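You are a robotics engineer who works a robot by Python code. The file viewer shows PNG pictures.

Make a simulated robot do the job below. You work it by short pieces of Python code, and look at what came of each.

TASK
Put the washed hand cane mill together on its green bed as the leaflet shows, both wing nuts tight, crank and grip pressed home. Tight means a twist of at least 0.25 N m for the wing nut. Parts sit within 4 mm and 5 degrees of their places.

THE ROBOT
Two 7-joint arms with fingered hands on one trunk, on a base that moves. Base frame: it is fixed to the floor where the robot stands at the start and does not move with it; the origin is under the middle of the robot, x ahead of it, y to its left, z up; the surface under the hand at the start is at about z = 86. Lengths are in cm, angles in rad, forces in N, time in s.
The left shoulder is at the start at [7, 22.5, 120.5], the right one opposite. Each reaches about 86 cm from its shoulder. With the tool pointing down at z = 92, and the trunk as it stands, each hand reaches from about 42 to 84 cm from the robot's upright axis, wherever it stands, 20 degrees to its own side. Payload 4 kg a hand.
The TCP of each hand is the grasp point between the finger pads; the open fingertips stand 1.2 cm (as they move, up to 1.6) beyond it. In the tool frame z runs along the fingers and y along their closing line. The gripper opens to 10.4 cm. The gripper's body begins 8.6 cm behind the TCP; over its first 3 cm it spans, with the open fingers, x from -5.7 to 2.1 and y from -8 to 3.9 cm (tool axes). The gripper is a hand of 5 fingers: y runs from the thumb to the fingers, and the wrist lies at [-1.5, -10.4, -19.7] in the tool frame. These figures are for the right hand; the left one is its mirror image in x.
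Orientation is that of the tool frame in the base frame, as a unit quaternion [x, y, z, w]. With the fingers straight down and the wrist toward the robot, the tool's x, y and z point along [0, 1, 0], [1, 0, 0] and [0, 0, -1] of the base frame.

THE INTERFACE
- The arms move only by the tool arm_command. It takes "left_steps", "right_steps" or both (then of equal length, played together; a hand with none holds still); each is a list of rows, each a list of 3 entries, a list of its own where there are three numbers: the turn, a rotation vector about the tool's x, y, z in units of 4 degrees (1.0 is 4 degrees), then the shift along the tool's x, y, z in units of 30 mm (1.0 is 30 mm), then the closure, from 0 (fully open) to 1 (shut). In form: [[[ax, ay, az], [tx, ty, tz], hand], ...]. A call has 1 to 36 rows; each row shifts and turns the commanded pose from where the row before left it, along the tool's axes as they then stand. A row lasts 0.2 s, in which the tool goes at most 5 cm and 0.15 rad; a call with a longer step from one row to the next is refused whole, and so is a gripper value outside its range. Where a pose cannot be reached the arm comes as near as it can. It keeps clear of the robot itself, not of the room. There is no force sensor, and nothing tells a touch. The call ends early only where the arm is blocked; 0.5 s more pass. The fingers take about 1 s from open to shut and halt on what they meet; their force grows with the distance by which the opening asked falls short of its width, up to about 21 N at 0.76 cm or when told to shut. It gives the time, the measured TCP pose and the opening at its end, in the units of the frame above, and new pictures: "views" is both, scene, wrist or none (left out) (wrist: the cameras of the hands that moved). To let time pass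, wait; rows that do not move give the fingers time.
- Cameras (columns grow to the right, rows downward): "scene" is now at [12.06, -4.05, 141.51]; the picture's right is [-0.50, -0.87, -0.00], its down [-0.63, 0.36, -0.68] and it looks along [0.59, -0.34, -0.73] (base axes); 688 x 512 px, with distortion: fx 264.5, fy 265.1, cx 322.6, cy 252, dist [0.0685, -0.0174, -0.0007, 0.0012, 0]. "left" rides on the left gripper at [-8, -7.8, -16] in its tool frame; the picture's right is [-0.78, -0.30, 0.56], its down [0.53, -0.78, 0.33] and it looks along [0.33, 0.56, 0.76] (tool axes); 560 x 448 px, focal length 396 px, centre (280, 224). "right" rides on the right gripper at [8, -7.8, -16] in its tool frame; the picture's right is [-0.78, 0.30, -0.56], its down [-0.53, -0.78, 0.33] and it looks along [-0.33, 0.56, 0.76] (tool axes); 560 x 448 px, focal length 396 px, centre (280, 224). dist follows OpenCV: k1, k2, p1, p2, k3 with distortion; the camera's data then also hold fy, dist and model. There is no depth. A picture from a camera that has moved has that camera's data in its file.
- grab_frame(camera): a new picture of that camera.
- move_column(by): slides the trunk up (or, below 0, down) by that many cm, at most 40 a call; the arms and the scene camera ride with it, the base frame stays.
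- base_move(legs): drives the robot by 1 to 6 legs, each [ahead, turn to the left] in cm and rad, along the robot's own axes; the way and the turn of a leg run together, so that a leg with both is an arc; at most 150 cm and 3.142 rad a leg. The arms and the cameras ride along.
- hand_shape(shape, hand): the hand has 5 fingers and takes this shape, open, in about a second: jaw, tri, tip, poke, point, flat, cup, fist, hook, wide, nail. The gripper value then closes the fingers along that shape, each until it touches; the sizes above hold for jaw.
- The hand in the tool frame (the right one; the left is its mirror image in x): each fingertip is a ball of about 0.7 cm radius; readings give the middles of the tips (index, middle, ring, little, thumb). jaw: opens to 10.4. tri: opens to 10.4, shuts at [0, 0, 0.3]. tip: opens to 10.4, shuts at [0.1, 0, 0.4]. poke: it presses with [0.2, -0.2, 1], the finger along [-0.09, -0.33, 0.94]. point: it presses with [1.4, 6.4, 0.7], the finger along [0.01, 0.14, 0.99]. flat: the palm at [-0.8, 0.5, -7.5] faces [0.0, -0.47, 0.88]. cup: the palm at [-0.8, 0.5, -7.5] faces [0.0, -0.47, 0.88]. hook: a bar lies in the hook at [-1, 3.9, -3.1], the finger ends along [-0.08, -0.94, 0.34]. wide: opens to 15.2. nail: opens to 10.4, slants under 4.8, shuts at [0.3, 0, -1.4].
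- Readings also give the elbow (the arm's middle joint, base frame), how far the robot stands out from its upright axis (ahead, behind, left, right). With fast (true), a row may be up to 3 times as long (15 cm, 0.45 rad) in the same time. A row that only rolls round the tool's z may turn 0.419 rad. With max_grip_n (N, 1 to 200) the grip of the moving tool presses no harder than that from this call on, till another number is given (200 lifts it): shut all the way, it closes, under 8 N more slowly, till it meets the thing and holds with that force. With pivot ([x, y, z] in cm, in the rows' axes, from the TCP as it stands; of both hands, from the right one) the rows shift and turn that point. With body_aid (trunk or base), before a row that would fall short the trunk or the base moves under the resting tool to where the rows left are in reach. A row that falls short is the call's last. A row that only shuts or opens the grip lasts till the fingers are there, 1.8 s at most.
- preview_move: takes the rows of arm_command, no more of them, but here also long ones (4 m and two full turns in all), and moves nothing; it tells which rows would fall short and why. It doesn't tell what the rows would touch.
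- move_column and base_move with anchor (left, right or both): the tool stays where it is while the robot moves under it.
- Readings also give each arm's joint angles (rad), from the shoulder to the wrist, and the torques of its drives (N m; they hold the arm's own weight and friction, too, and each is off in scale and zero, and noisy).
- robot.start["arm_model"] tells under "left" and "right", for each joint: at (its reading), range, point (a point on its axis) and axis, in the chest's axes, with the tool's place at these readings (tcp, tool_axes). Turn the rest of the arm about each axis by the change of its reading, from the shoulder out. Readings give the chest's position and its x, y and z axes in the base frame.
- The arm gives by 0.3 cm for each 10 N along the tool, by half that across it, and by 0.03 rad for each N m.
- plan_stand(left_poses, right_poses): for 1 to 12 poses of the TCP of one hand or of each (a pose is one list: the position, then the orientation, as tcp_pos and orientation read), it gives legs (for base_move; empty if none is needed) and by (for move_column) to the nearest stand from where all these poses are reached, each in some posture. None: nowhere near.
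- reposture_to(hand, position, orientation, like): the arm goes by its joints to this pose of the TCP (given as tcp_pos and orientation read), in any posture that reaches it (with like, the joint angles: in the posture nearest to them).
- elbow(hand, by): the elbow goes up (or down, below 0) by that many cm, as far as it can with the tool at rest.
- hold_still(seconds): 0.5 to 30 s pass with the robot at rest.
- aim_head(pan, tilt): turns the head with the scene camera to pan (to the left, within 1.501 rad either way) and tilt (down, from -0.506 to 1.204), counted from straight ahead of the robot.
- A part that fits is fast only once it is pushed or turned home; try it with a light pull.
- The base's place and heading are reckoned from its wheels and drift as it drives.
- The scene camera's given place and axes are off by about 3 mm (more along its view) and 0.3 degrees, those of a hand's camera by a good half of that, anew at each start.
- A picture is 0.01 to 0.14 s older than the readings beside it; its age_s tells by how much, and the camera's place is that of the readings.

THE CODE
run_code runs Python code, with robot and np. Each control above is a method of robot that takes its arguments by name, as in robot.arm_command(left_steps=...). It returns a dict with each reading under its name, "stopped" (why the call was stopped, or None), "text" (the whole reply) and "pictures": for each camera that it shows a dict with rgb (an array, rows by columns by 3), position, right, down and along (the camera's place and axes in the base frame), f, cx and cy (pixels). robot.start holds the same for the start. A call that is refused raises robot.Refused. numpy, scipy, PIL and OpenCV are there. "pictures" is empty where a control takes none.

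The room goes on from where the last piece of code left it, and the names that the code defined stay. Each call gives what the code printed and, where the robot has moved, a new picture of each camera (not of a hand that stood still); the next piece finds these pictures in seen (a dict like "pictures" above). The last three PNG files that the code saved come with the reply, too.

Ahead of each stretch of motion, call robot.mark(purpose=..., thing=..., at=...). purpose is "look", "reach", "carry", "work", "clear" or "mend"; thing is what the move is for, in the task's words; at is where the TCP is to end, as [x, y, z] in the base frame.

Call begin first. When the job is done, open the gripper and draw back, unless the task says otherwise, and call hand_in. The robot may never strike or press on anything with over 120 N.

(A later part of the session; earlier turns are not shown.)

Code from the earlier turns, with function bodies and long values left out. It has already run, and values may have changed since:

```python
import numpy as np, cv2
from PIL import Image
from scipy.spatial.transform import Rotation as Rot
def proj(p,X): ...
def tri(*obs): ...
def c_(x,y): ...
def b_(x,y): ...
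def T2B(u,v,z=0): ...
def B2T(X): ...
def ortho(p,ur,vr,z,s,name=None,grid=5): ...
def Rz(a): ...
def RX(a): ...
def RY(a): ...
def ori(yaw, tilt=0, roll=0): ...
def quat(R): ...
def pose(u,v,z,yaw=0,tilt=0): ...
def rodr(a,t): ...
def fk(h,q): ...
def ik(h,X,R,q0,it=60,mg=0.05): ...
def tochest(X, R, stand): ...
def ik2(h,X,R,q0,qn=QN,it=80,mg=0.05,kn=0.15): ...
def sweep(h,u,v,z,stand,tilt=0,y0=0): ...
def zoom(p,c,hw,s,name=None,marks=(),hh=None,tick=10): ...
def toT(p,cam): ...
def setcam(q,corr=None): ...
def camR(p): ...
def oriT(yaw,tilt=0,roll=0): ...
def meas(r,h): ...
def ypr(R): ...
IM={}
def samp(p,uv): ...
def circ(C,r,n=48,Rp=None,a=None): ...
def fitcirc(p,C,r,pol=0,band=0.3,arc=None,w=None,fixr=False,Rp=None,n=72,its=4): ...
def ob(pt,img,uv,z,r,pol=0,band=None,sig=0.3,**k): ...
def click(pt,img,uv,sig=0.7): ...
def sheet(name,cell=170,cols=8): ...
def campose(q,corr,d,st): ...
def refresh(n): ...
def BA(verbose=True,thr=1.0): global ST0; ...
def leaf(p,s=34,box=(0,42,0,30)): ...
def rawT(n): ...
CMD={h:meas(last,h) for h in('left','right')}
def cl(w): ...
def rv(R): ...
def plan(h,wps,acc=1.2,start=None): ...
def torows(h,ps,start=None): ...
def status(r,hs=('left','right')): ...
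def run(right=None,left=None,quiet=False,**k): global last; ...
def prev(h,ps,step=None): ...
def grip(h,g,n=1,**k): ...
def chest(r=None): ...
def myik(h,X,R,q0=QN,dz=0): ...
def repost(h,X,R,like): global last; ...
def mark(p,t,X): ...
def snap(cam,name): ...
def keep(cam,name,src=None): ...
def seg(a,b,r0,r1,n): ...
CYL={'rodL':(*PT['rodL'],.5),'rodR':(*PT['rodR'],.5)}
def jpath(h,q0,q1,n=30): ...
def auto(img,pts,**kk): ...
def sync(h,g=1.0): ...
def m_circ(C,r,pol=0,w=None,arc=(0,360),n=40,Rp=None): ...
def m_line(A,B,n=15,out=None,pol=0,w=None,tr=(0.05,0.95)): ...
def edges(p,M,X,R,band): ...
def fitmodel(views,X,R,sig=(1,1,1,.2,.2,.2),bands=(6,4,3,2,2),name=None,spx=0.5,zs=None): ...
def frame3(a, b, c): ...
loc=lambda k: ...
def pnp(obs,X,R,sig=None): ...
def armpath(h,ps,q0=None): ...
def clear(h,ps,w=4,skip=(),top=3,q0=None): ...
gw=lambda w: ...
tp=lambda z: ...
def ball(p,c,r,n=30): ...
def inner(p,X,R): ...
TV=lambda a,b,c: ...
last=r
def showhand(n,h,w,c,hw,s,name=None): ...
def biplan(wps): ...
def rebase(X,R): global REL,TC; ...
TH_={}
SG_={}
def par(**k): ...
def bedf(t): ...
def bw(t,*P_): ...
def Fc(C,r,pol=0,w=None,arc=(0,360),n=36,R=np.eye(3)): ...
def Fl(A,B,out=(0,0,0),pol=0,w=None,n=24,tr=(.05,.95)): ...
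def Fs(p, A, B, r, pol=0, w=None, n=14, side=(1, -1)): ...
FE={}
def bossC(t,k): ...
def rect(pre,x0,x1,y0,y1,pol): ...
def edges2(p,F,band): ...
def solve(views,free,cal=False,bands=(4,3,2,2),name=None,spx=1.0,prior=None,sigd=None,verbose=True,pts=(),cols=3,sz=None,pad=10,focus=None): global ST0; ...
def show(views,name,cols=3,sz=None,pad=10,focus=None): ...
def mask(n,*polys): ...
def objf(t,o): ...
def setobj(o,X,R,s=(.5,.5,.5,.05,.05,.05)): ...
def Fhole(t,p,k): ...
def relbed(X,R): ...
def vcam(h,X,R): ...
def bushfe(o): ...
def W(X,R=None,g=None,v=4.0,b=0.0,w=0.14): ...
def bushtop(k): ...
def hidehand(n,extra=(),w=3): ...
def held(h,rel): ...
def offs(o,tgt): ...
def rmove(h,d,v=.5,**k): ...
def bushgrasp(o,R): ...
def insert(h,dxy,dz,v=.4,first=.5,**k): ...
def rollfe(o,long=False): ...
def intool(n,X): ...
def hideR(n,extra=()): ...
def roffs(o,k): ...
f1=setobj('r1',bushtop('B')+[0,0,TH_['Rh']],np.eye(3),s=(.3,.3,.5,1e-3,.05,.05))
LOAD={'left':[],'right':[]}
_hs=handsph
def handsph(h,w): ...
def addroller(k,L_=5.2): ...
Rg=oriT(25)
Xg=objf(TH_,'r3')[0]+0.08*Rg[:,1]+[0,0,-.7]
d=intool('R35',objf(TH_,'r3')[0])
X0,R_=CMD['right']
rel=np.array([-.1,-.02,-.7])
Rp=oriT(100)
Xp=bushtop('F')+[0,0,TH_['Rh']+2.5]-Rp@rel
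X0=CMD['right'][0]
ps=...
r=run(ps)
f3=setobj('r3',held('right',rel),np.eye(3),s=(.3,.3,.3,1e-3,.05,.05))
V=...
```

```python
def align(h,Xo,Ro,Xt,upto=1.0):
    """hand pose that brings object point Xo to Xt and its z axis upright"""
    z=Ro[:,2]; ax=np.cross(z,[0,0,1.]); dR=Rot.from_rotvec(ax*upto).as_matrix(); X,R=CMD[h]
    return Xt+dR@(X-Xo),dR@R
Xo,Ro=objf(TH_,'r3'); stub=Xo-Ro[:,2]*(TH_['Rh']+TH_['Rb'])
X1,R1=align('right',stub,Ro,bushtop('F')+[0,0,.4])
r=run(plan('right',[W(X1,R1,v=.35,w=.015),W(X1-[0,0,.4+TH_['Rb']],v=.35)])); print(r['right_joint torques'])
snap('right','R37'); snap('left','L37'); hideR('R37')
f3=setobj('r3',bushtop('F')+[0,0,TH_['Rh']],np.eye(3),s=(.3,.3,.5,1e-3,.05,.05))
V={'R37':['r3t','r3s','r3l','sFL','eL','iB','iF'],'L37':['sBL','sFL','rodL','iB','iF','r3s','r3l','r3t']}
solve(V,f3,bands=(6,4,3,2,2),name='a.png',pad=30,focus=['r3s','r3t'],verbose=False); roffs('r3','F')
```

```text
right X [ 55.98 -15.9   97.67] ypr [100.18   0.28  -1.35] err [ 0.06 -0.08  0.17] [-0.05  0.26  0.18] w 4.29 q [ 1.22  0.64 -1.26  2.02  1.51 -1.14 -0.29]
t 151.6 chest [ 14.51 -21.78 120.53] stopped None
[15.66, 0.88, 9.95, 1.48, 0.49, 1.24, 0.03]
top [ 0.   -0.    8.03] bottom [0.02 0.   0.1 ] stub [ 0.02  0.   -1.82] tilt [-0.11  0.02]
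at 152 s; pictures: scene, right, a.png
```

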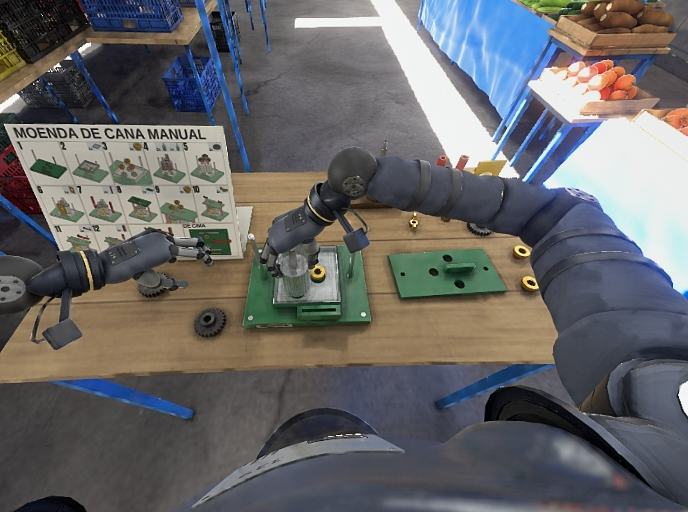

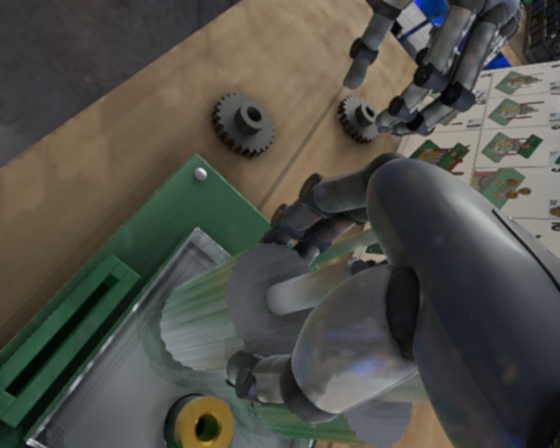

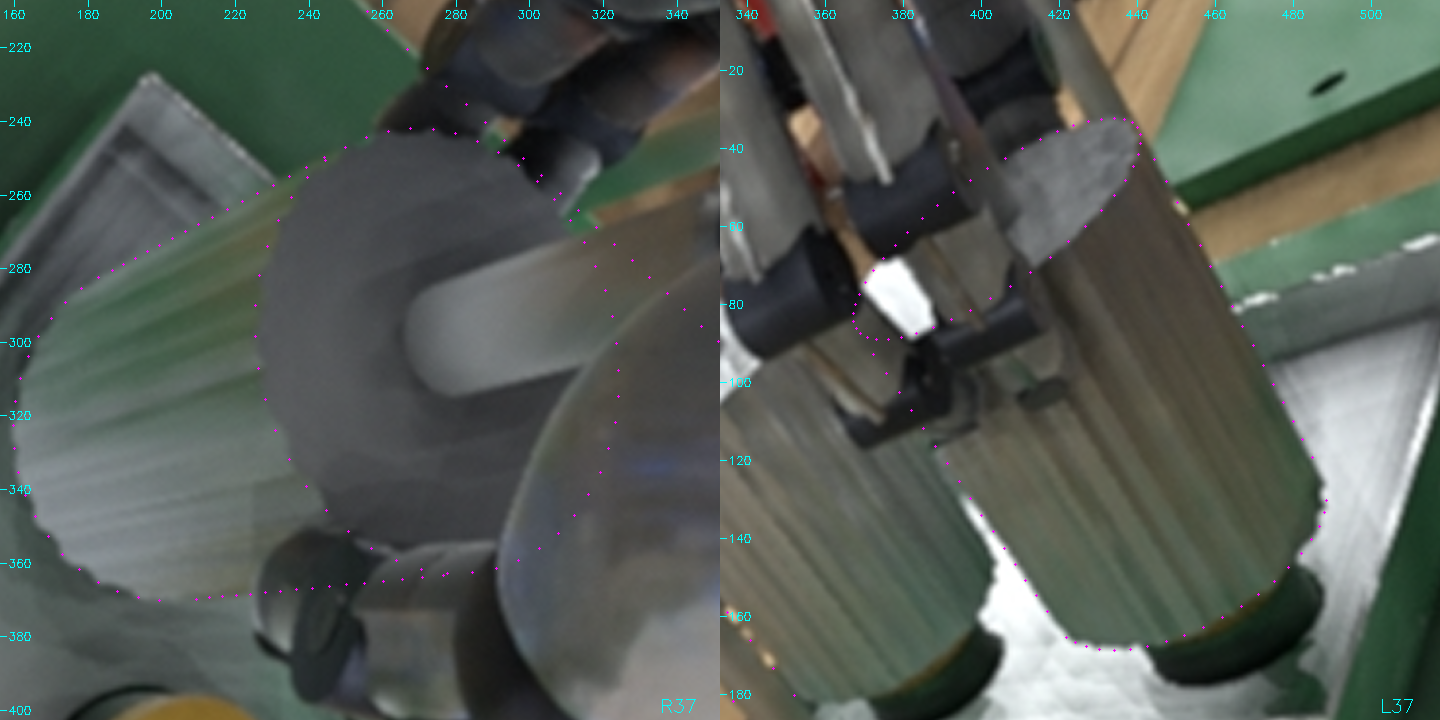

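```python
addroller('F'); LOAD['right']=[]
f2=setobj('r2',*objf(TH_,'r2'),s=(.2,.2,.1,1e-3,.005,.005))
solve({'R35':['r2t','r2h','r2s','r2l','r3t','r3s'],'R2':['r2t','r2h']},f2,bands=(4,3,2,2))
X0=CMD['right'][0]; Rg=oriT(55); Xg=objf(TH_,'r2')[0]+0.15*Rg[:,1]+[0,0,4.2]
ps=plan('right',[W(X0+[0,0,9],v=3,b=2.5),W([72,-28,109],oriT(70),b=8),W(Xg+[0,0,8.5],Rg,b=2.5),W(Xg+[0,0,1.5],Rg,v=2)]); ps=[(a,b,cl(7.2 if i<6 else max(3.4,7.2-(i-6)))) for i,(a,b,g) in enumerate(ps)]
print(clear('right',ps[:8],7.2,skip=['rollF'],top=5),clear('right',ps[8:]+[(Xg,Rg,0)],3.6,top=3))
mark('clear','roller',X0+[0,0,9]); grip('right',cl(7.2),quiet=True)
mark('reach','drive roller',Xg); r=run(ps); print(r['right_fingertips'])
snap('right','R38')
solve({'R38':['r2t','r2h','r2s','r2l']},f2,bands=(5,3,2,2),name='a.png',pad=60); d=intool('R38',objf(TH_,'r2')[0]); print(d)
```

```text
r2x=87.607(0.070) r2y=-37.879(0.064) r2z=96.055(0.065) r2a=0.000(0.001) r2b=-0.006(0.003) r2c=0.002(0.003)
   R35 d [ 0.03  0.02 -0.03] [0.05 0.01 0.02] mad 0.70 r2t:31/48 r2h:18/24 r2s:6/32 r2l:12/20 r3t:0/48 r3s:0/32
   R2 d [-0.02 -0.03 -0.01] [-0.06  0.05 -0.  ] mad 0.19 r2t:43/48 r2h:20/24
([('shaftF', (1.2, 0, [-3, 0, -5])), ('shaftB', (2.0, 0, [-4, -1, -6])), ('rodL', (2.9, 0, [-1, 5, -3])), ('rollB', (3.5, 0, [-4, 2, -4])), ('rodR', (4.5, 5, [0, -4, 0]))], 'IK ok', [1.4, 0.81, -1.11, 1.77, 1.66, -1.29, -0.23], 'elbow', [53.0, -61.0, 117.0]) ([('r2t', (0.6, 10, [0, -3, -6])), ('r2', (3.0, 10, [1, 2, 0])), ('rodR', (11.5, 0, [0, -2, 0]))], 'IK ok', [1.35, 0.7, -1.12, 1.01, 1.6, -1.18, -0.58], 'elbow', [54.0, -58.0, 116.0])
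right X [ 87.49 -37.6  101.79] ypr [55.12 -0.21  0.14] err [-0.2   0.16  0.04] [-0.09  0.24  0.12] w 3.25 q [ 1.39  0.7  -1.13  1.01  1.62 -1.22 -0.56]
t 157.3 chest [ 14.49 -21.62 120.13] stopped None
[[0.7, 2.38, 0.46], [-0.9, 2.46, 0.41], [-2.52, -0.74, -5.51], [-3.74, -0.77, -6.14], [0.03, -2.44, 0.29]]
r2x=87.608(0.080) r2y=-37.855(0.076) r2z=96.068(0.074) r2a=-0.000(0.001) r2b=-0.008(0.003) r2c=0.002(0.003)
   R38 d [-0.  0.  0.] [ 0.01  0.02 -0.01] mad 0.57 r2t:31/48 r2h:19/24 r2s:13/32 r2l:10/20
[-0.26 -0.11  5.71]
at 157 s; pictures: scene, right, a.png
```

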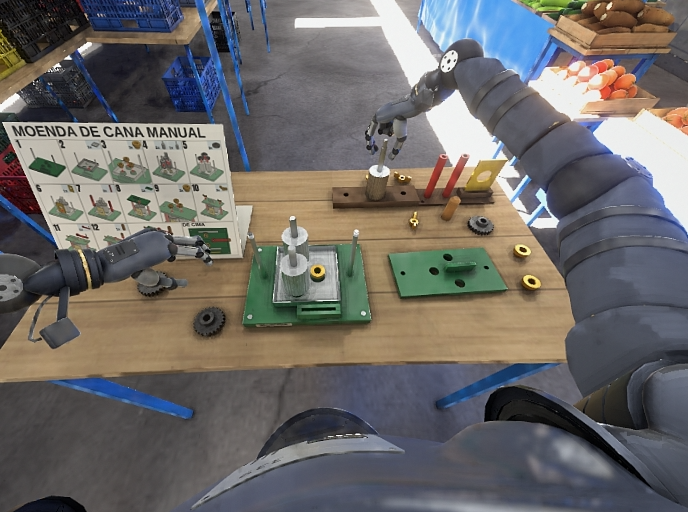

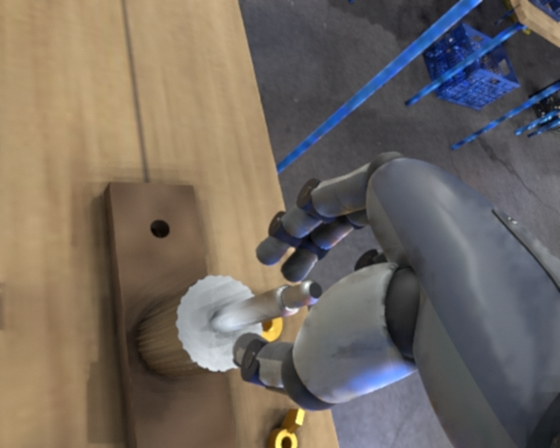

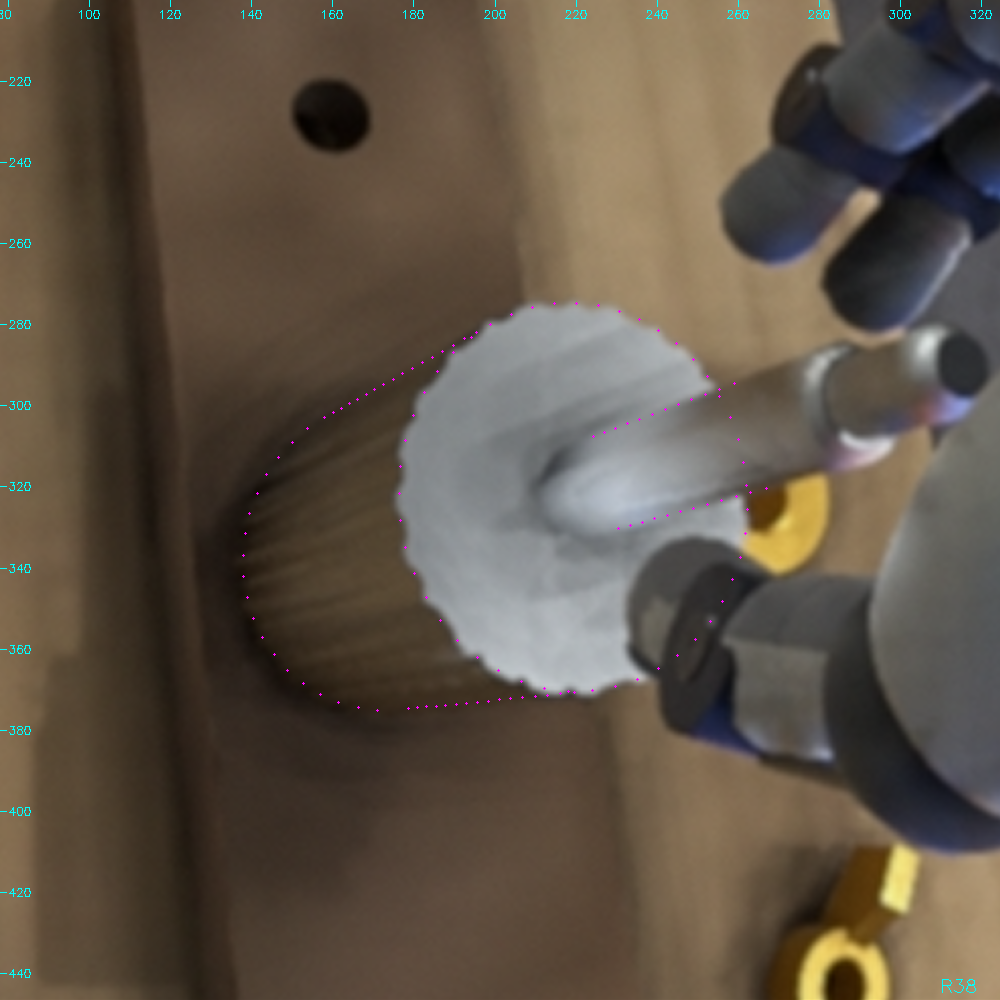

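```python
X0,R_=CMD['right']
r=run(plan('right',[W(X0+R_@(d-[-.02,.15,4.2]),g=cl(2.6),v=.8)]),quiet=True)
r=grip('right',1.0,max_grip_n=12); print(r['right_fingertips'],r['right_joint torques'])
mark('carry','drive roller',bushtop('R')+[0,0,12.1])
r=rmove('right',[0,0,1.2],v=.6); print(r['right_fingertips'],r['right_joint torques'])
snap('right','R39'); snap('left','L39')
f2=setobj('r2',objf(TH_,'r2')[0]+[0,0,1.1],np.eye(3),s=(.3,.3,.5,1e-3,.05,.05))
solve({'R39':['r2t','r2s','r2l'],'L39':['sBL','sFL','rodL','iB','iF','r2s','r2t']},f2,bands=(6,4,3,2,2),name='a.png',pad=60,focus=['r2t','r2s']); print(intool('R39',objf(TH_,'r2')[0]))
```

```text
right X [ 87.5  -38.04 100.31] ypr [55.12 -0.17  0.3 ] err [-0.23  0.07  0.07] [0.03 0.34 0.12] w 0.59 q [ 1.36  0.7  -1.13  1.01  1.61 -1.19 -0.58]
t 159.7 chest [ 14.54 -21.61 120.13] stopped None
[[0.86, 0.88, 0.45], [-0.94, 0.85, 0.44], [-2.5, -0.64, -5.99], [-3.63, -0.67, -6.57], [-0.03, -1.04, 0.17]] [19.14, 2.83, 7.36, 1.69, 0.33, 0.65, 0.02]
right X [ 87.73 -38.04 101.39] ypr [55.12 -0.21  0.14] err [-0.01  0.07 -0.05] [-0.09  0.24  0.12] w 0.51 q [ 1.38  0.7  -1.12  1.01  1.61 -1.21 -0.58]
t 160.6 chest [ 14.58 -21.71 120.22] stopped None
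[[0.99, 0.86, 0.41], [-0.77, 0.81, 0.37], [-2.45, -0.51, -6.46], [-3.74, -0.58, -7.0], [0.16, -0.99, 0.17]] [22.19, 1.34, 9.16, 2.26, 0.93, 0.82, 0.08]
r2x=87.790(0.070) r2y=-37.708(0.067) r2z=97.195(0.060) r2a=0.000(0.001) r2b=0.008(0.004) r2c=0.009(0.004)
   R39 d [ 0.04 -0.05  0.06] [-0.06 -0.05  0.  ] mad 0.66 r2t:27/48 r2s:17/32 r2l:16/20
   L39 d [ 0.   -0.04  0.06] [-0.08 -0.06  0.02] mad 0.31 sBL:20/20 sFL:20/20 rodL:23/28 iB:16/16 iF:12/16 r2s:4/32 r2t:28/48
[0.16 0.21 4.2 ]
at 161 s; pictures: scene, right, a.png
```

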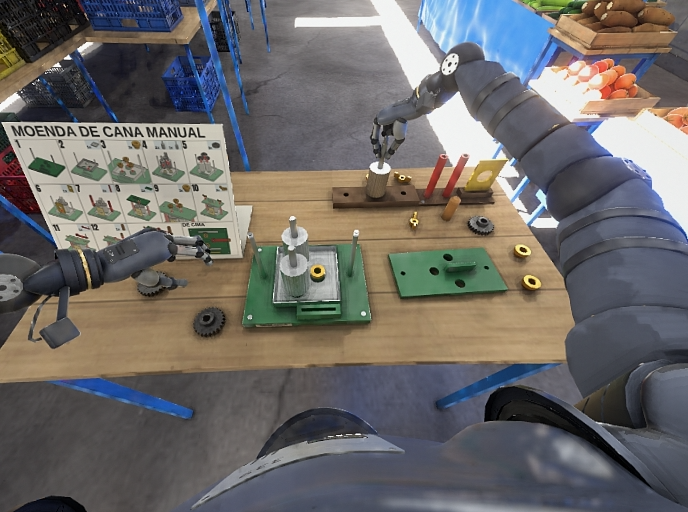

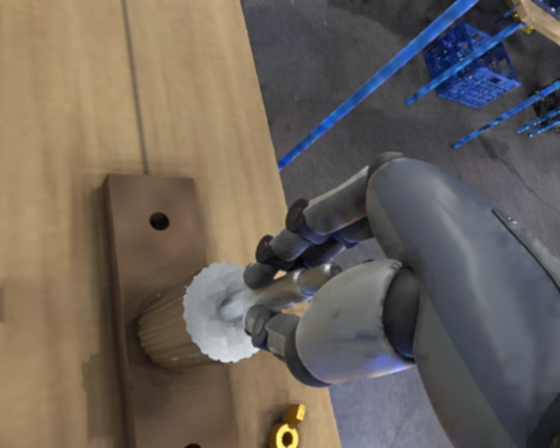

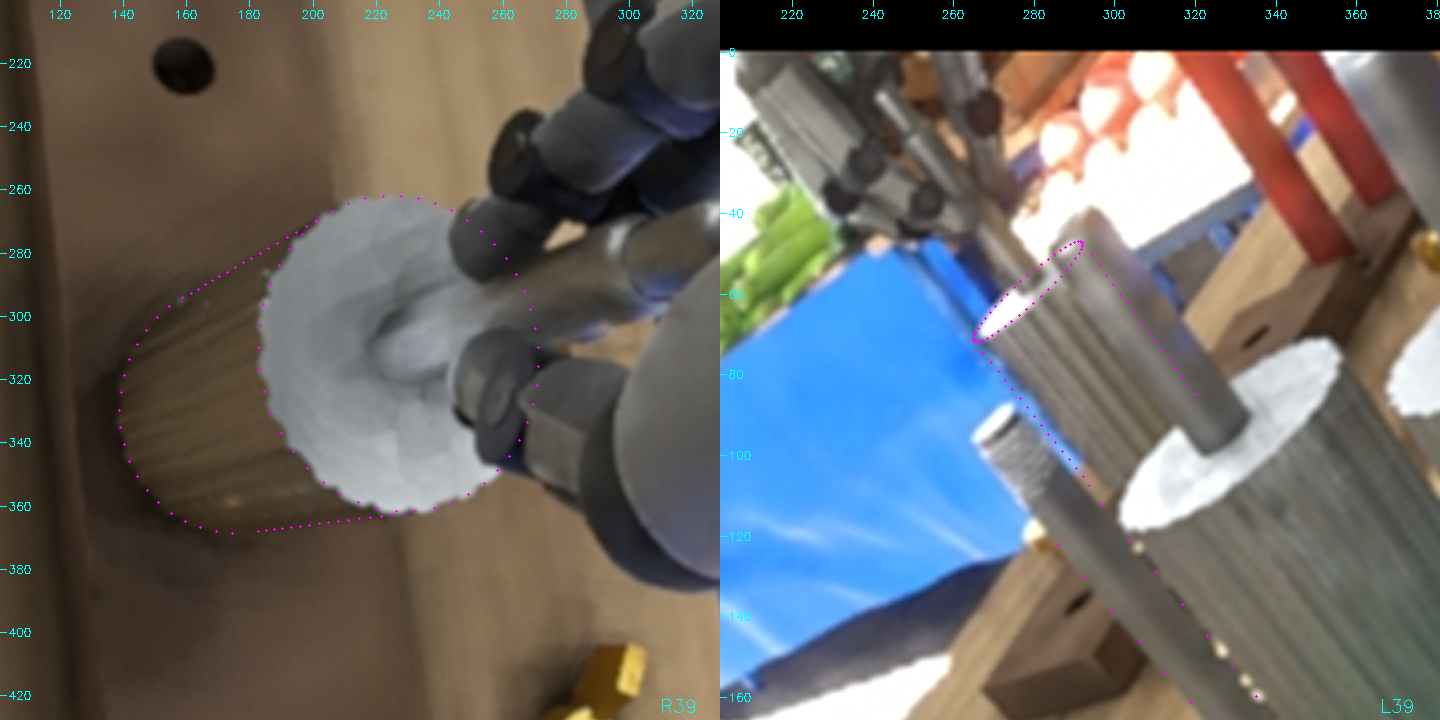

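```python
s=snap('scene','S40'); r=snap('right','R40'); l=snap('left','L40')
Image.fromarray(cv2.resize(s['rgb'],None,fx=2,fy=2,interpolation=cv2.INTER_CUBIC)).save('a.png')
Image.fromarray(np.hstack([r['rgb'],l['rgb']])).save('b.png')
print([k for k in IM][-12:]); print({k:round(v,3) for k,v in TH_.items()})
```

```text
['R35', 'L35', 'R36', 'L36', 'R37', 'L37', 'R38', 'R39', 'L39', 'S40', 'R40', 'L40']
{'bx': 59.442, 'by': -18.149, 'bz': 87.815, 'byaw': 0.009, 'hx1': 9.389, 'hx0': -11.1, 'hy': 13.345, 'sx1': 7.966, 'sx0': -9.671, 'sy': 11.955, 'sz': 0.276, 'bxx': 3.684, 'by1': 2.186, 'by2': -2.495, 'bh': 1.499, 'ri': 1.111, 'ro': 1.695, 'ry': 9.94, 'rr': 0.471, 'kx0': -10.527, 'kx1': -8.369, 'ky0': -6.954, 'ky1': 2.017, 'kz': 2.353, 'ix0': -9.799, 'ix1': -9.131, 'iy0': -6.002, 'iy1': 1.002, 'Tr': 1.764, 'Tt': 0.034, 'Tx': 59.474, 'Ty': -18.189, 'Tz': 88.979, 'Ta': 0.012, 'Tb': -0.002, 'Tc': -0.013, 'fr': 1.64, 'fh': 1.0, 'fi': 0.701, 'fb': 1.072, 'fH': 2.131, 'Ax': 59.524, 'Ay': -20.593, 'Az': 90.382, 'Aa': -0.0, 'Ab': 0.015, 'Ac': 0.026, 'Bx': 63.218, 'By': -15.875, 'Bz': 90.32, 'Ba': -0.0, 'Bb': 0.019, 'Bc': -0.005, 'Cx': 55.813, 'Cy': -15.952, 'Cz': 90.303, 'Ca': -0.0, 'Cb': -0.001, 'Cc': 0.005, 'Rr': 2.768, 'Rh': 7.928, 'Rs': 0.663, 'Rl': 5.17, 'RL': 8.85, 'Rb': 1.92, 'r1x': 62.914, 'r1y': -15.708, 'r1z': 98.377, 'r1a': -0.0, 'r1b': -0.006, 'r1c': -0.007, 'r2x': 87.79, 'r2y': -37.708, 'r2z': 97.195, 'r2a': 0.0, 'r2b': 0.008, 'r2c': 0.009, 'r3x': 55.742, 'r3y': -15.995, 'r3z': 98.341, 'r3a': 0.0, 'r3b': -0.002, 'r3c': 0.0}
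at 161 s; pictures: a.png, b.png
```

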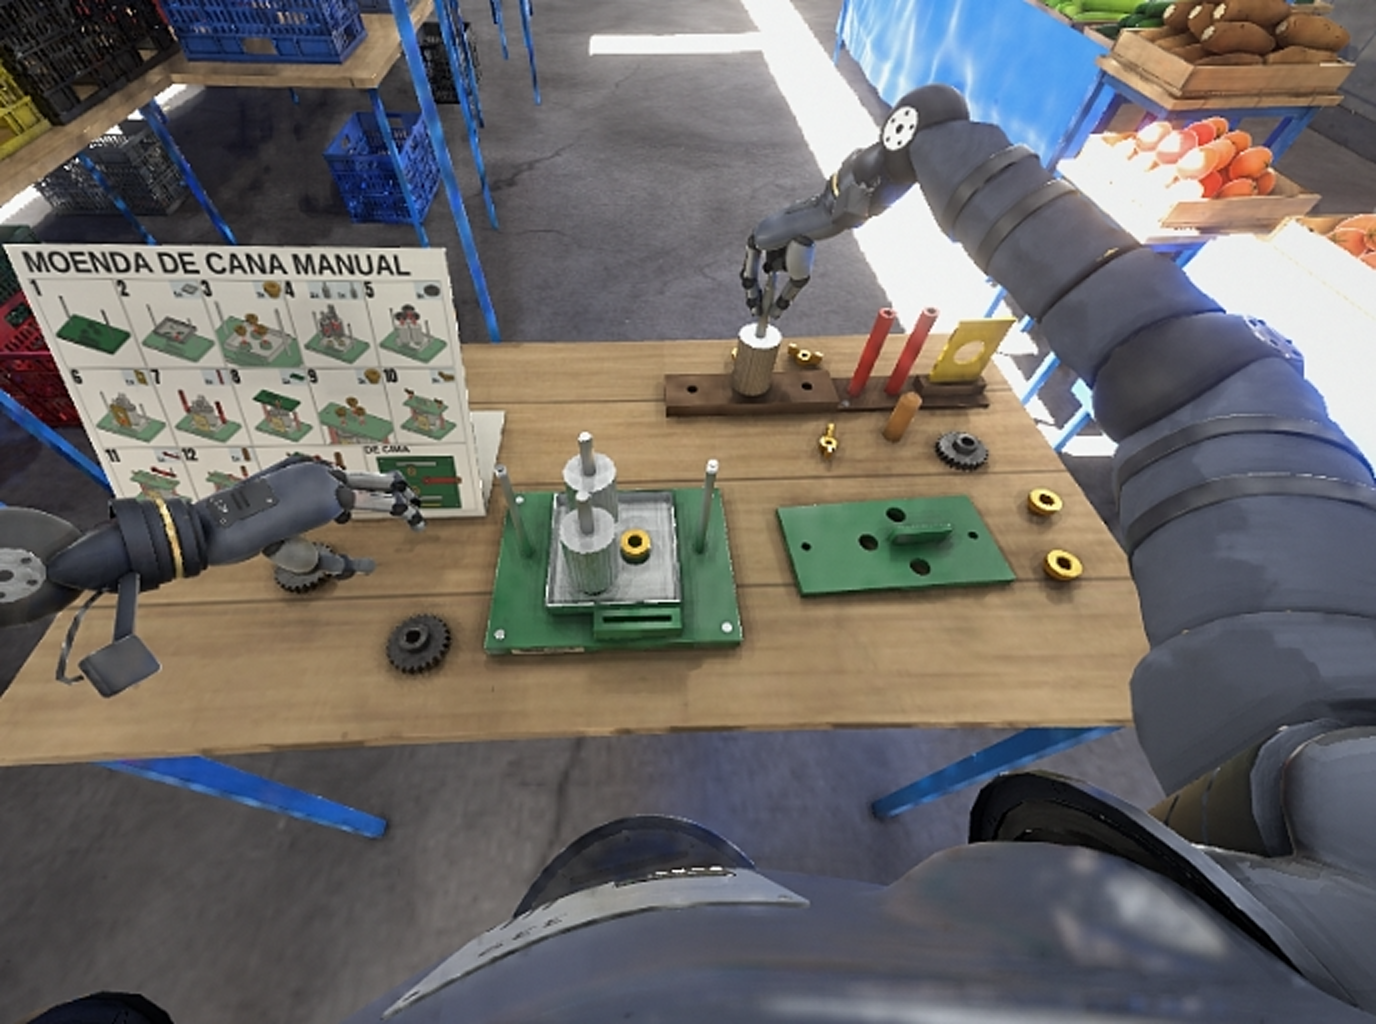

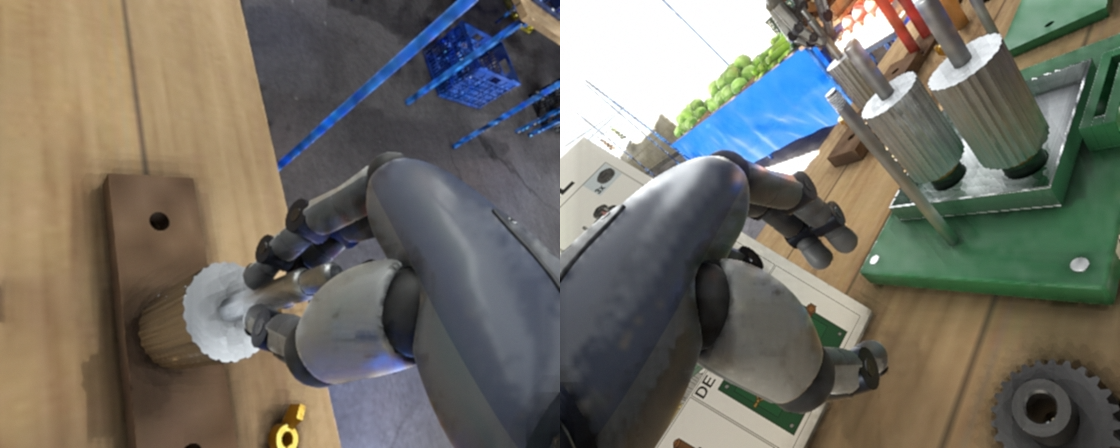

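```python
CYL.pop('r2',None);CYL.pop('r2t',None)
rel=np.array([.16,.21,4.2])
LOAD['right']=[]
R90=oriT(90,0); tR=bushtop('R')
Xh=tR+[0,-.25,2.5+TH_['Rh']]-R90@rel
X0=CMD['right'][0]
ps=plan('right',[W(X0+[0,0,5.5],v=2,b=2),W([69,-24.5,107.2],R90,v=3.5,b=5),W([60.3,-22,106.3],v=2,b=1.2),W(Xh,v=1)],acc=.7)
print(Xh,len(ps)); print(clear('right',ps,w=1.3,top=5))
for p in ps:
    c=p[0]+p[1]@rel
    print(np.round(c-[0,0,9.85],1),[round(np.hypot(c[0]-CYL[k][0],c[1]-CYL[k][1])-2.77-CYL[k][3],2) for k in('rodR','rollB','rollF')])
prev('right',ps)
```

```text
[ 59.62 -21.1  104.94] 18
([('shaftB', (3.2, 17, [-1, 2, 0])), ('shaftF', (3.5, 17, [1, 2, 0])), ('rodR', (4.3, 15, [0, -1, 0])), ('rollB', (5.9, 17, [-1, 1, 0])), ('rollF', (5.9, 17, [1, 1, 0]))], 'IK ok', [1.33, 0.77, -1.13, 2.01, 1.66, -1.25, -0.21], 'elbow', [53.0, -60.0, 115.0])
[ 87.7 -37.8  88.3] [np.float64(26.59), np.float64(27.39), np.float64(33.17)]
[ 87.7 -37.8  89.8] [np.float64(26.59), np.float64(27.39), np.float64(33.17)]
[ 87.6 -37.8  91.7] [np.float64(26.48), np.float64(27.28), np.float64(33.05)]
[ 86.4 -36.9  92.9] [np.float64(25.0), np.float64(25.73), np.float64(31.5)]
[ 84.2 -35.3  92.9] [np.float64(22.46), np.float64(23.07), np.float64(28.82)]
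[ 81.5 -33.4  93. ] [np.float64(19.39), np.float64(19.82), np.float64(25.55)]
[ 78.8 -31.4  93. ] [np.float64(16.29), np.float64(16.46), np.float64(22.16)]
[ 76.  -29.4  93.1] [np.float64(13.3), np.float64(13.12), np.float64(18.77)]
[ 73.3 -27.5  93.1] [np.float64(10.51), np.float64(9.81), np.float64(15.39)]
[ 70.8 -25.8  93.1] [np.float64(8.26), np.float64(6.99), np.float64(12.44)]
[ 68.8 -24.7  93. ] [np.float64(6.61), np.float64(4.92), np.float64(10.15)]
[ 67.1 -23.9  92.9] [np.float64(5.33), np.float64(3.35), np.float64(8.25)]
[ 65.2 -23.3  92.8] [np.float64(4.21), np.float64(2.08), np.float64(6.4)]
[ 63.4 -22.7  92.6] [np.float64(3.35), np.float64(1.23), np.float64(4.63)]
[ 61.6 -22.2  92.4] [np.float64(2.97), np.float64(0.89), np.float64(2.98)]
[ 60.4 -21.8  92.1] [np.float64(3.1), np.float64(0.88), np.float64(1.85)]
[ 59.8 -21.3  91.5] [np.float64(3.51), np.float64(0.76), np.float64(1.12)]
[ 59.5 -20.9  90.9] [np.float64(3.93), np.float64(0.59), np.float64(0.58)]
right 18 rows: ['every row is in reach']
at 161 s; pictures: scene
```

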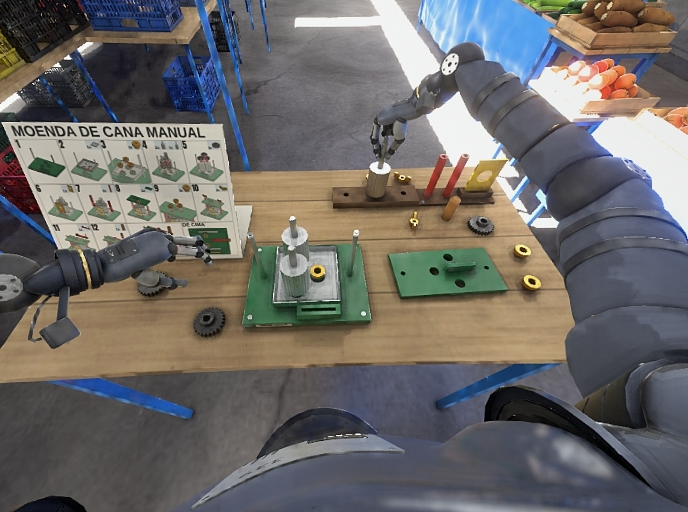

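```python
Xh=tR+[0,-.4,2.7+TH_['Rh']]-R90@rel
ps=plan('right',[W(X0+[0,0,5.5],v=2,b=2),W([69,-25,107.2],R90,v=3.5,b=5),W([59.9,-22.9,106.5],v=2,b=1.5),W(Xh,v=1)],acc=.7)
mark('carry','drive roller',Xh-[0,-.4,2.7])
run(right=ps)
s=snap('scene','S41'); r=snap('right','R41'); l=snap('left','L41')
X,R=meas(last,'right'); setobj('r2',X+R@rel,np.eye(3),s=(.3,.3,.3,.001,.03,.03))
Image.fromarray(np.hstack([r['rgb'],l['rgb']])).save('b.png')
zoom(s,proj(s,tR+[0,0,6]),60,7,'a.png');
```

```text
right X [ 59.48 -21.29 105.2 ] ypr [90.07 -0.07  0.34] err [-0.14 -0.03  0.06] [-0.07  0.34  0.07] w 0.47 q [ 1.32  0.78 -1.12  2.01  1.67 -1.26 -0.21]
t 164.6 chest [ 14.51 -21.65 120.51] stopped None
at 165 s; pictures: scene, right, b.png, a.png
```

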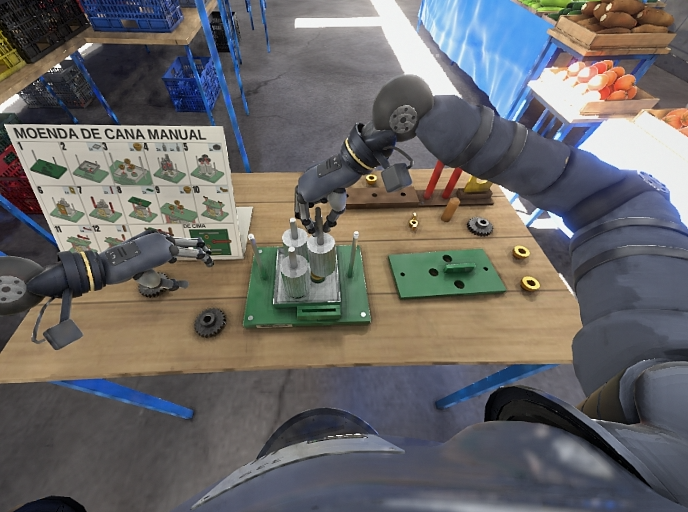

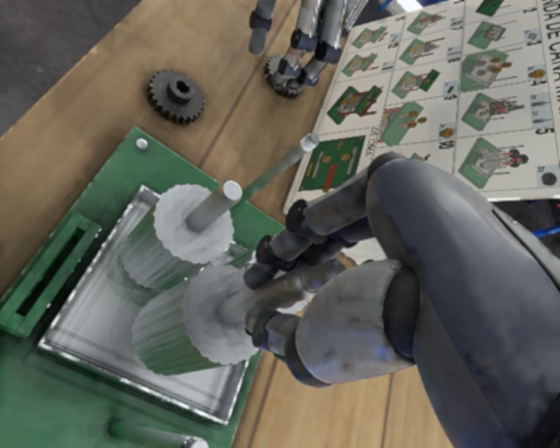

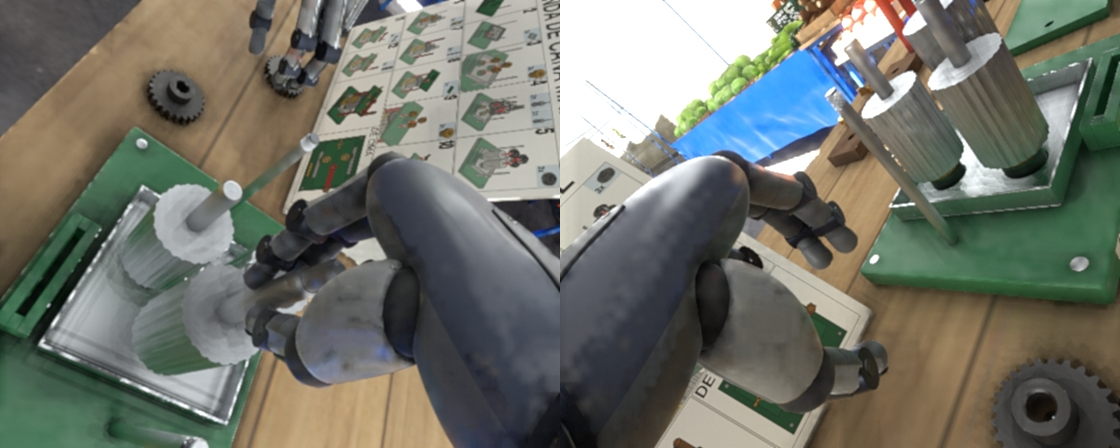

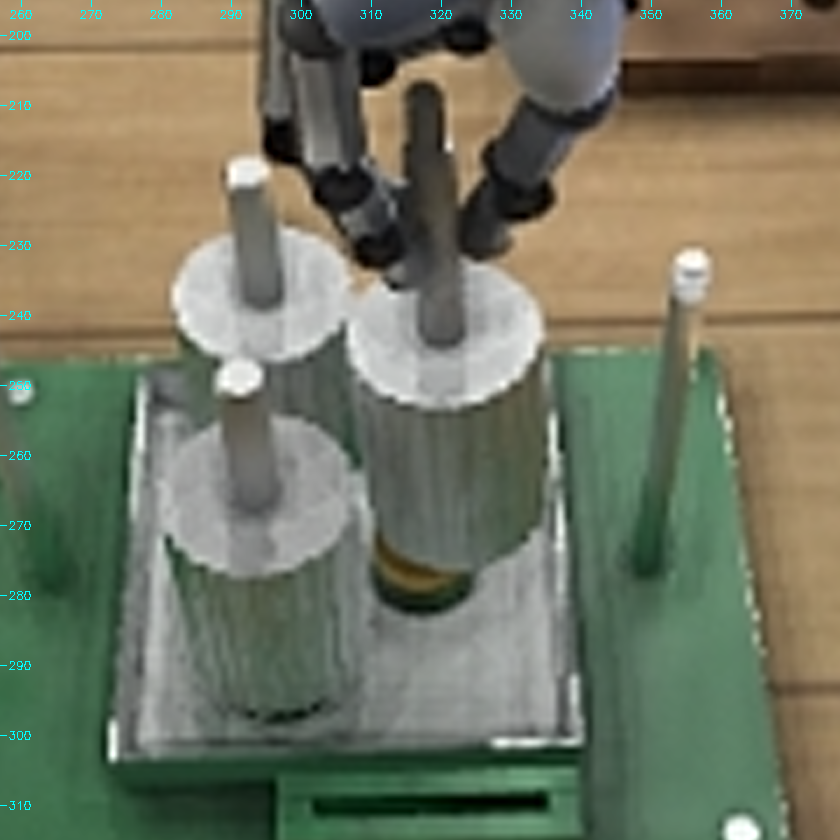

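```python
for o,k in(('r1','B'),('r3','F')): setobj(o,bushtop(k)+[0,0,TH_['Rh']],np.eye(3),s=(.05,.05,.05,.001,.008,.008))
hideR('R41'); hidehand('L41')
V={'R41':['r2t','r2s','r2l','r3t','r3s','r3e','sFL','eL','iF','iR'],'S41':['r2t','r2s','r2l','r1t','r3t','r3s','r3l','sFL','sFR','sBL','eL','eR'],'L41':['r2t','r2s','r1t','r3t','r1s','r3s','r1l','r3l','sFL','sBL','eL','rodL']}
solve(V,['r2'+k for k in 'xyzbc']+['r3'+k for k in 'bc']+['r1'+k for k in 'bc'],name='a.png',focus=['r2t','r2l','r3t'],pad=25)
roffs('r2','R')
```

```text
r2x=59.283(0.021) r2y=-21.222(0.021) r2z=100.955(0.026) r2b=0.019(0.004) r2c=-0.002(0.006) r3b=-0.000(0.002) r3c=-0.009(0.003) r1b=-0.001(0.004) r1c=-0.002(0.004)
   R41 d [-0.07 -0.01 -0.  ] [0.03 0.05 0.07] mad 0.32 r2t:16/48 r2s:11/32 r2l:3/20 r3t:31/48 r3s:22/32 r3e:9/16 sFL:20/20 eL:19/30 iF:15/16 iR:5/5
   S41 d [-0.02  0.02  0.02] [-0.02  0.01  0.  ] mad 0.27 r2t:41/48 r2s:10/32 r2l:8/20 r1t:40/48 r3t:39/48 r3s:15/32 r3l:6/20 sFL:20/20 sFR:20/20 sBL:18/20 eL:29/30 eR:19/30
   L41 d [ 0.06 -0.05  0.11] [-0.02  0.   -0.03] mad 0.28 r2t:13/48 r2s:4/32 r1t:45/48 r3t:42/48 r1s:23/32 r3s:27/32 r1l:15/20 r3l:17/20 sFL:20/20 sBL:20/20 eL:0/30 rodL:22/28
top [-0.18 -0.58 10.64] bottom [-0.33 -0.59  2.71] stub [-0.37 -0.6   0.79] tilt [ 1.09 -0.11]
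at 165 s; pictures: a.png
```

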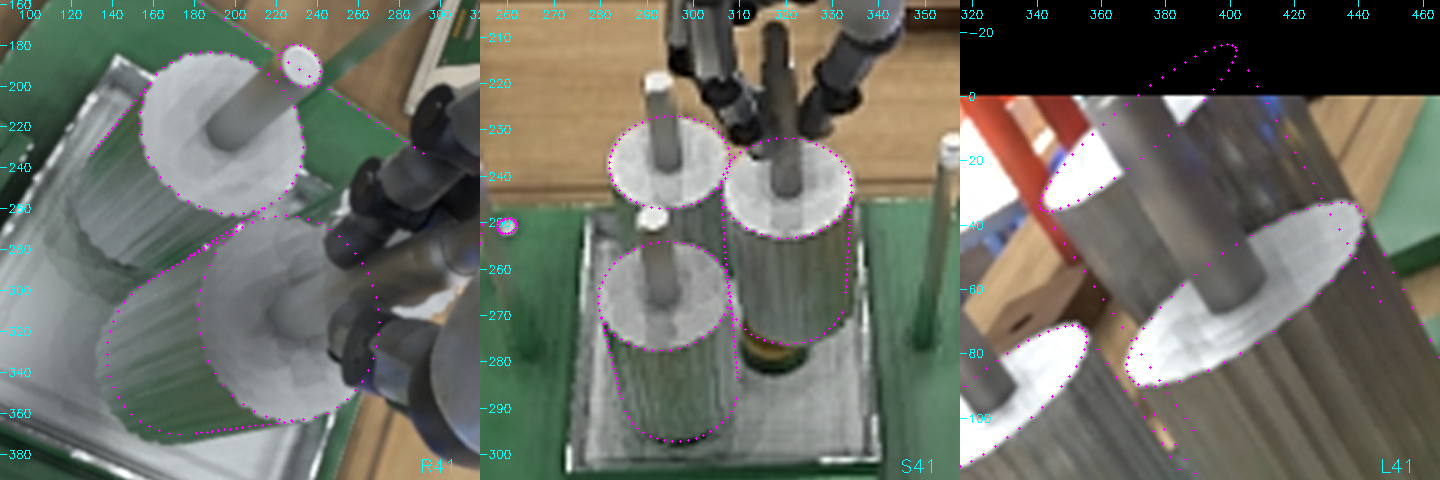

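```python
TH_['r2b']=0.04; TH_['r2c']=-0.03; SG_['r2b']=SG_['r2c']=0.08
rollfe('r2',long=True)
V['S41']=['r2t','r2s','r2l','r2h','r1t','r3t','r3s','r3l','sFL','sFR','sBL','eL','eR']
solve(V,['r2'+k for k in 'xyzbc'],bands=(5,4,3,2,2),name='a.png',focus=['r2t','r2l','r3t'],pad=25)
roffs('r2','R')
p=IM['R41']; zoom(p,(220,300),110,4,'b.png',marks=[proj(p,FE[f](TH_,p)[0]) for f in ('r2t','r2s','r2l','r2h','r2e')]);
p=IM['S41']; zoom(p,(318,245),45,10,'c.png',marks=[proj(p,FE[f](TH_,p)[0]) for f in ('r2t','r2s','r2l','r2h','r2e')]);
```

```text
r2x=59.210(0.018) r2y=-21.299(0.017) r2z=101.050(0.022) r2b=0.040(0.003) r2c=-0.051(0.003)
   R41 d [-0.08 -0.02  0.01] [0.04 0.04 0.08] mad 0.31 r2t:20/48 r2s:27/32 r2l:14/20 r3t:31/48 r3s:22/32 r3e:10/16 sFL:20/20 eL:19/30 iF:15/16 iR:5/5
   S41 d [-0.01  0.02 -0.  ] [-0.01  0.01 -0.02] mad 0.20 r2t:40/48 r2s:24/32 r2l:17/20 r2h:14/24 r1t:40/48 r3t:39/48 r3s:15/32 r3l:7/20 sFL:20/20 sFR:20/20 sBL:17/20 eL:29/30 eR:23/30
   L41 d [ 0.07 -0.06  0.12] [-0.01  0.   -0.02] mad 0.27 r2t:21/48 r2s:17/32 r1t:45/48 r3t:42/48 r1s:23/32 r3s:28/32 r1l:15/20 r3l:17/20 sFL:20/20 sBL:20/20 eL:0/30 rodL:22/28
top [-0.25 -0.66 10.74] bottom [-0.57 -1.06  2.82] stub [-0.65 -1.15  0.91] tilt [ 2.28 -2.91]
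at 165 s; pictures: a.png, b.png, c.png
```

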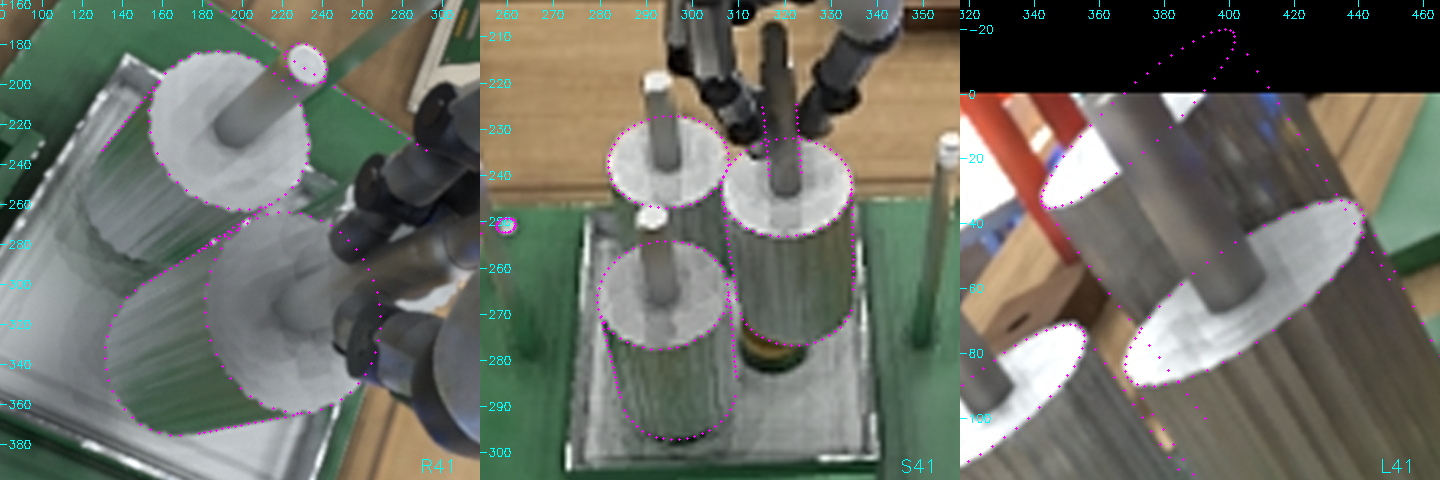

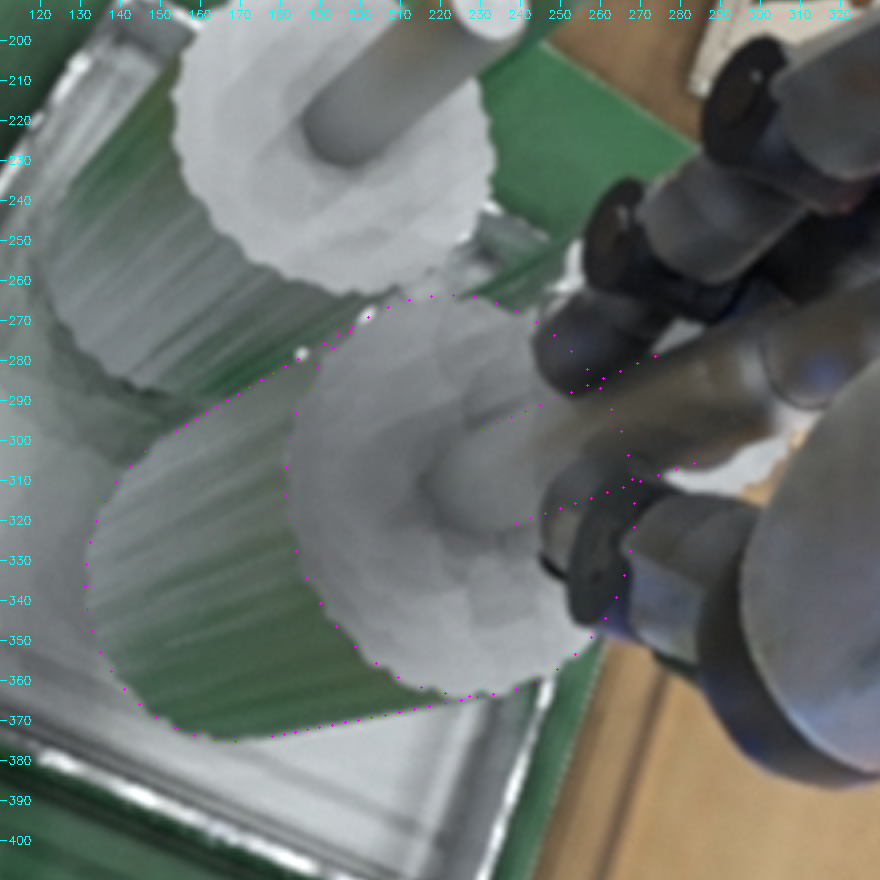

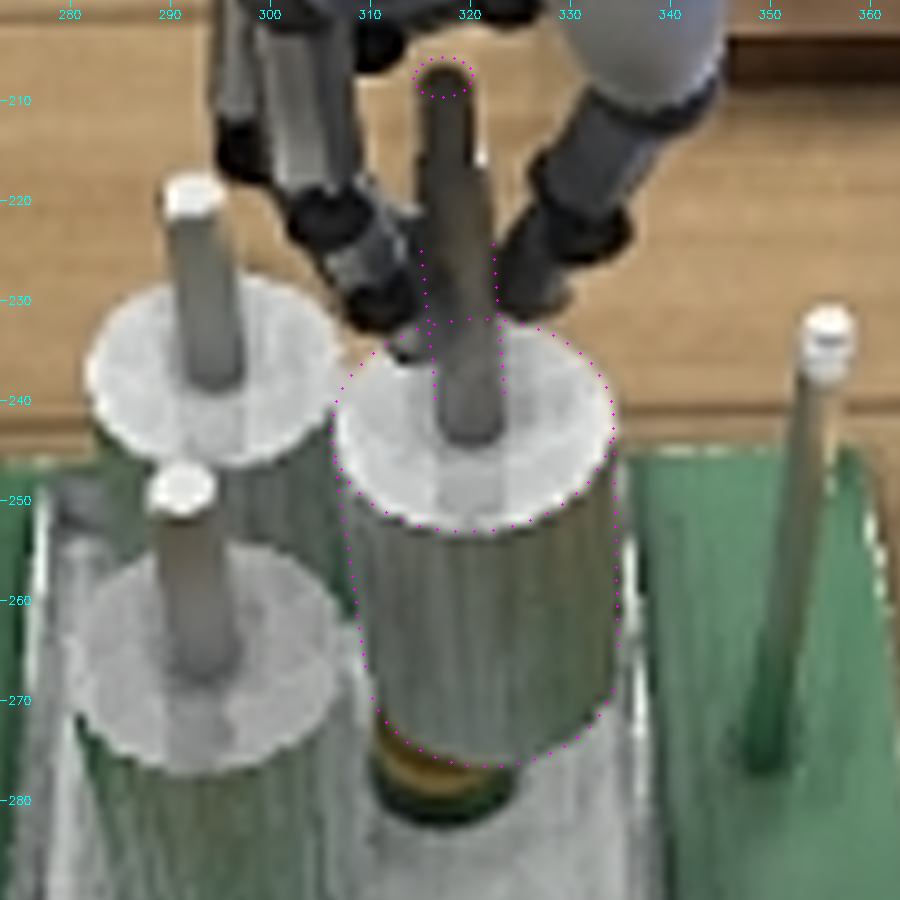

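```python
def mvobj(o,X0,R0,X1,R1,s=(.2,.2,.2,.001,.03,.03)):
    Xo,Ro=objf(TH_,o); dR=R1@R0.T; Rn=dR@Ro; z=Rn[:,2]
    Rn=Rot.from_rotvec(np.cross([0,0,1.],z)).as_matrix()
    return setobj(o,X1+dR@(Xo-X0),Rn,s)
Xo,Ro=objf(TH_,'r2'); st=Xo-Ro[:,2]*(TH_['Rh']+TH_['Rb'])
Xc,Rc_=CMD['right']
X1,R1=align('right',st,Ro,tR+[0,0,.35]); print(X1,ypr(R1))
ps=plan('right',[W(X1,R1,v=.4,w=.02)]); print(len(ps))
run(right=ps)
mvobj('r2',Xc,Rc_,X1,R1)
s=snap('scene','S42'); r=snap('right','R42'); l=snap('left','L42'); hideR('R42'); hidehand('L42')
V={k[0]+'42':v for k,v in V.items()}
solve(V,['r2'+k for k in 'xyzbc'],bands=(6,4,3,2,2),name='a.png',focus=['r2t','r2l','r3t'],pad=25)
roffs('r2','R')
```

```text
[ 59.71 -20.81 104.61] [90.06  2.9  -2.28]
4
right X [ 59.63 -20.81 104.63] ypr [90.24  2.79 -2.1 ] err [-0.09  0.    0.02] [-0.12  0.18  0.19] w 0.55 q [ 1.29  0.8  -1.11  2.04  1.62 -1.19 -0.23]
t 165.8 chest [ 14.5  -21.68 120.51] stopped None
r2x=59.523(0.018) r2y=-20.637(0.018) r2z=100.481(0.020) r2b=-0.011(0.003) r2c=-0.001(0.003)
   R42 d [ 0.03 -0.06 -0.03] [ 0.02 -0.04 -0.05] mad 0.46 r2t:16/48 r2s:19/32 r2l:13/20 r3t:31/48 r3s:23/32 r3e:9/16 sFL:20/20 eL:22/30 iF:12/16 iR:0/5
   S42 d [-0.02  0.01 -0.03] [-0.02 -0.01 -0.01] mad 0.22 r2t:43/48 r2s:14/32 r2l:16/20 r2h:17/24 r1t:33/48 r3t:41/48 r3s:23/32 r3l:8/20 sFL:20/20 sFR:20/20 sBL:20/20 eL:29/30 eR:26/30
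   L42 d [ 0.06 -0.05  0.11] [-0.02  0.   -0.  ] mad 0.26 r2t:28/48 r2s:17/32 r1t:45/48 r3t:42/48 r1s:23/32 r3s:30/32 r1l:14/20 r3l:16/20 sFL:20/20 sBL:20/20 eL:0/30 rodL:23/28
top [ 0.06  0.01 10.17] bottom [0.15 0.   2.24] stub [ 0.17 -0.    0.32] tilt [-0.66 -0.04]
at 166 s; pictures: scene, right, a.png
```

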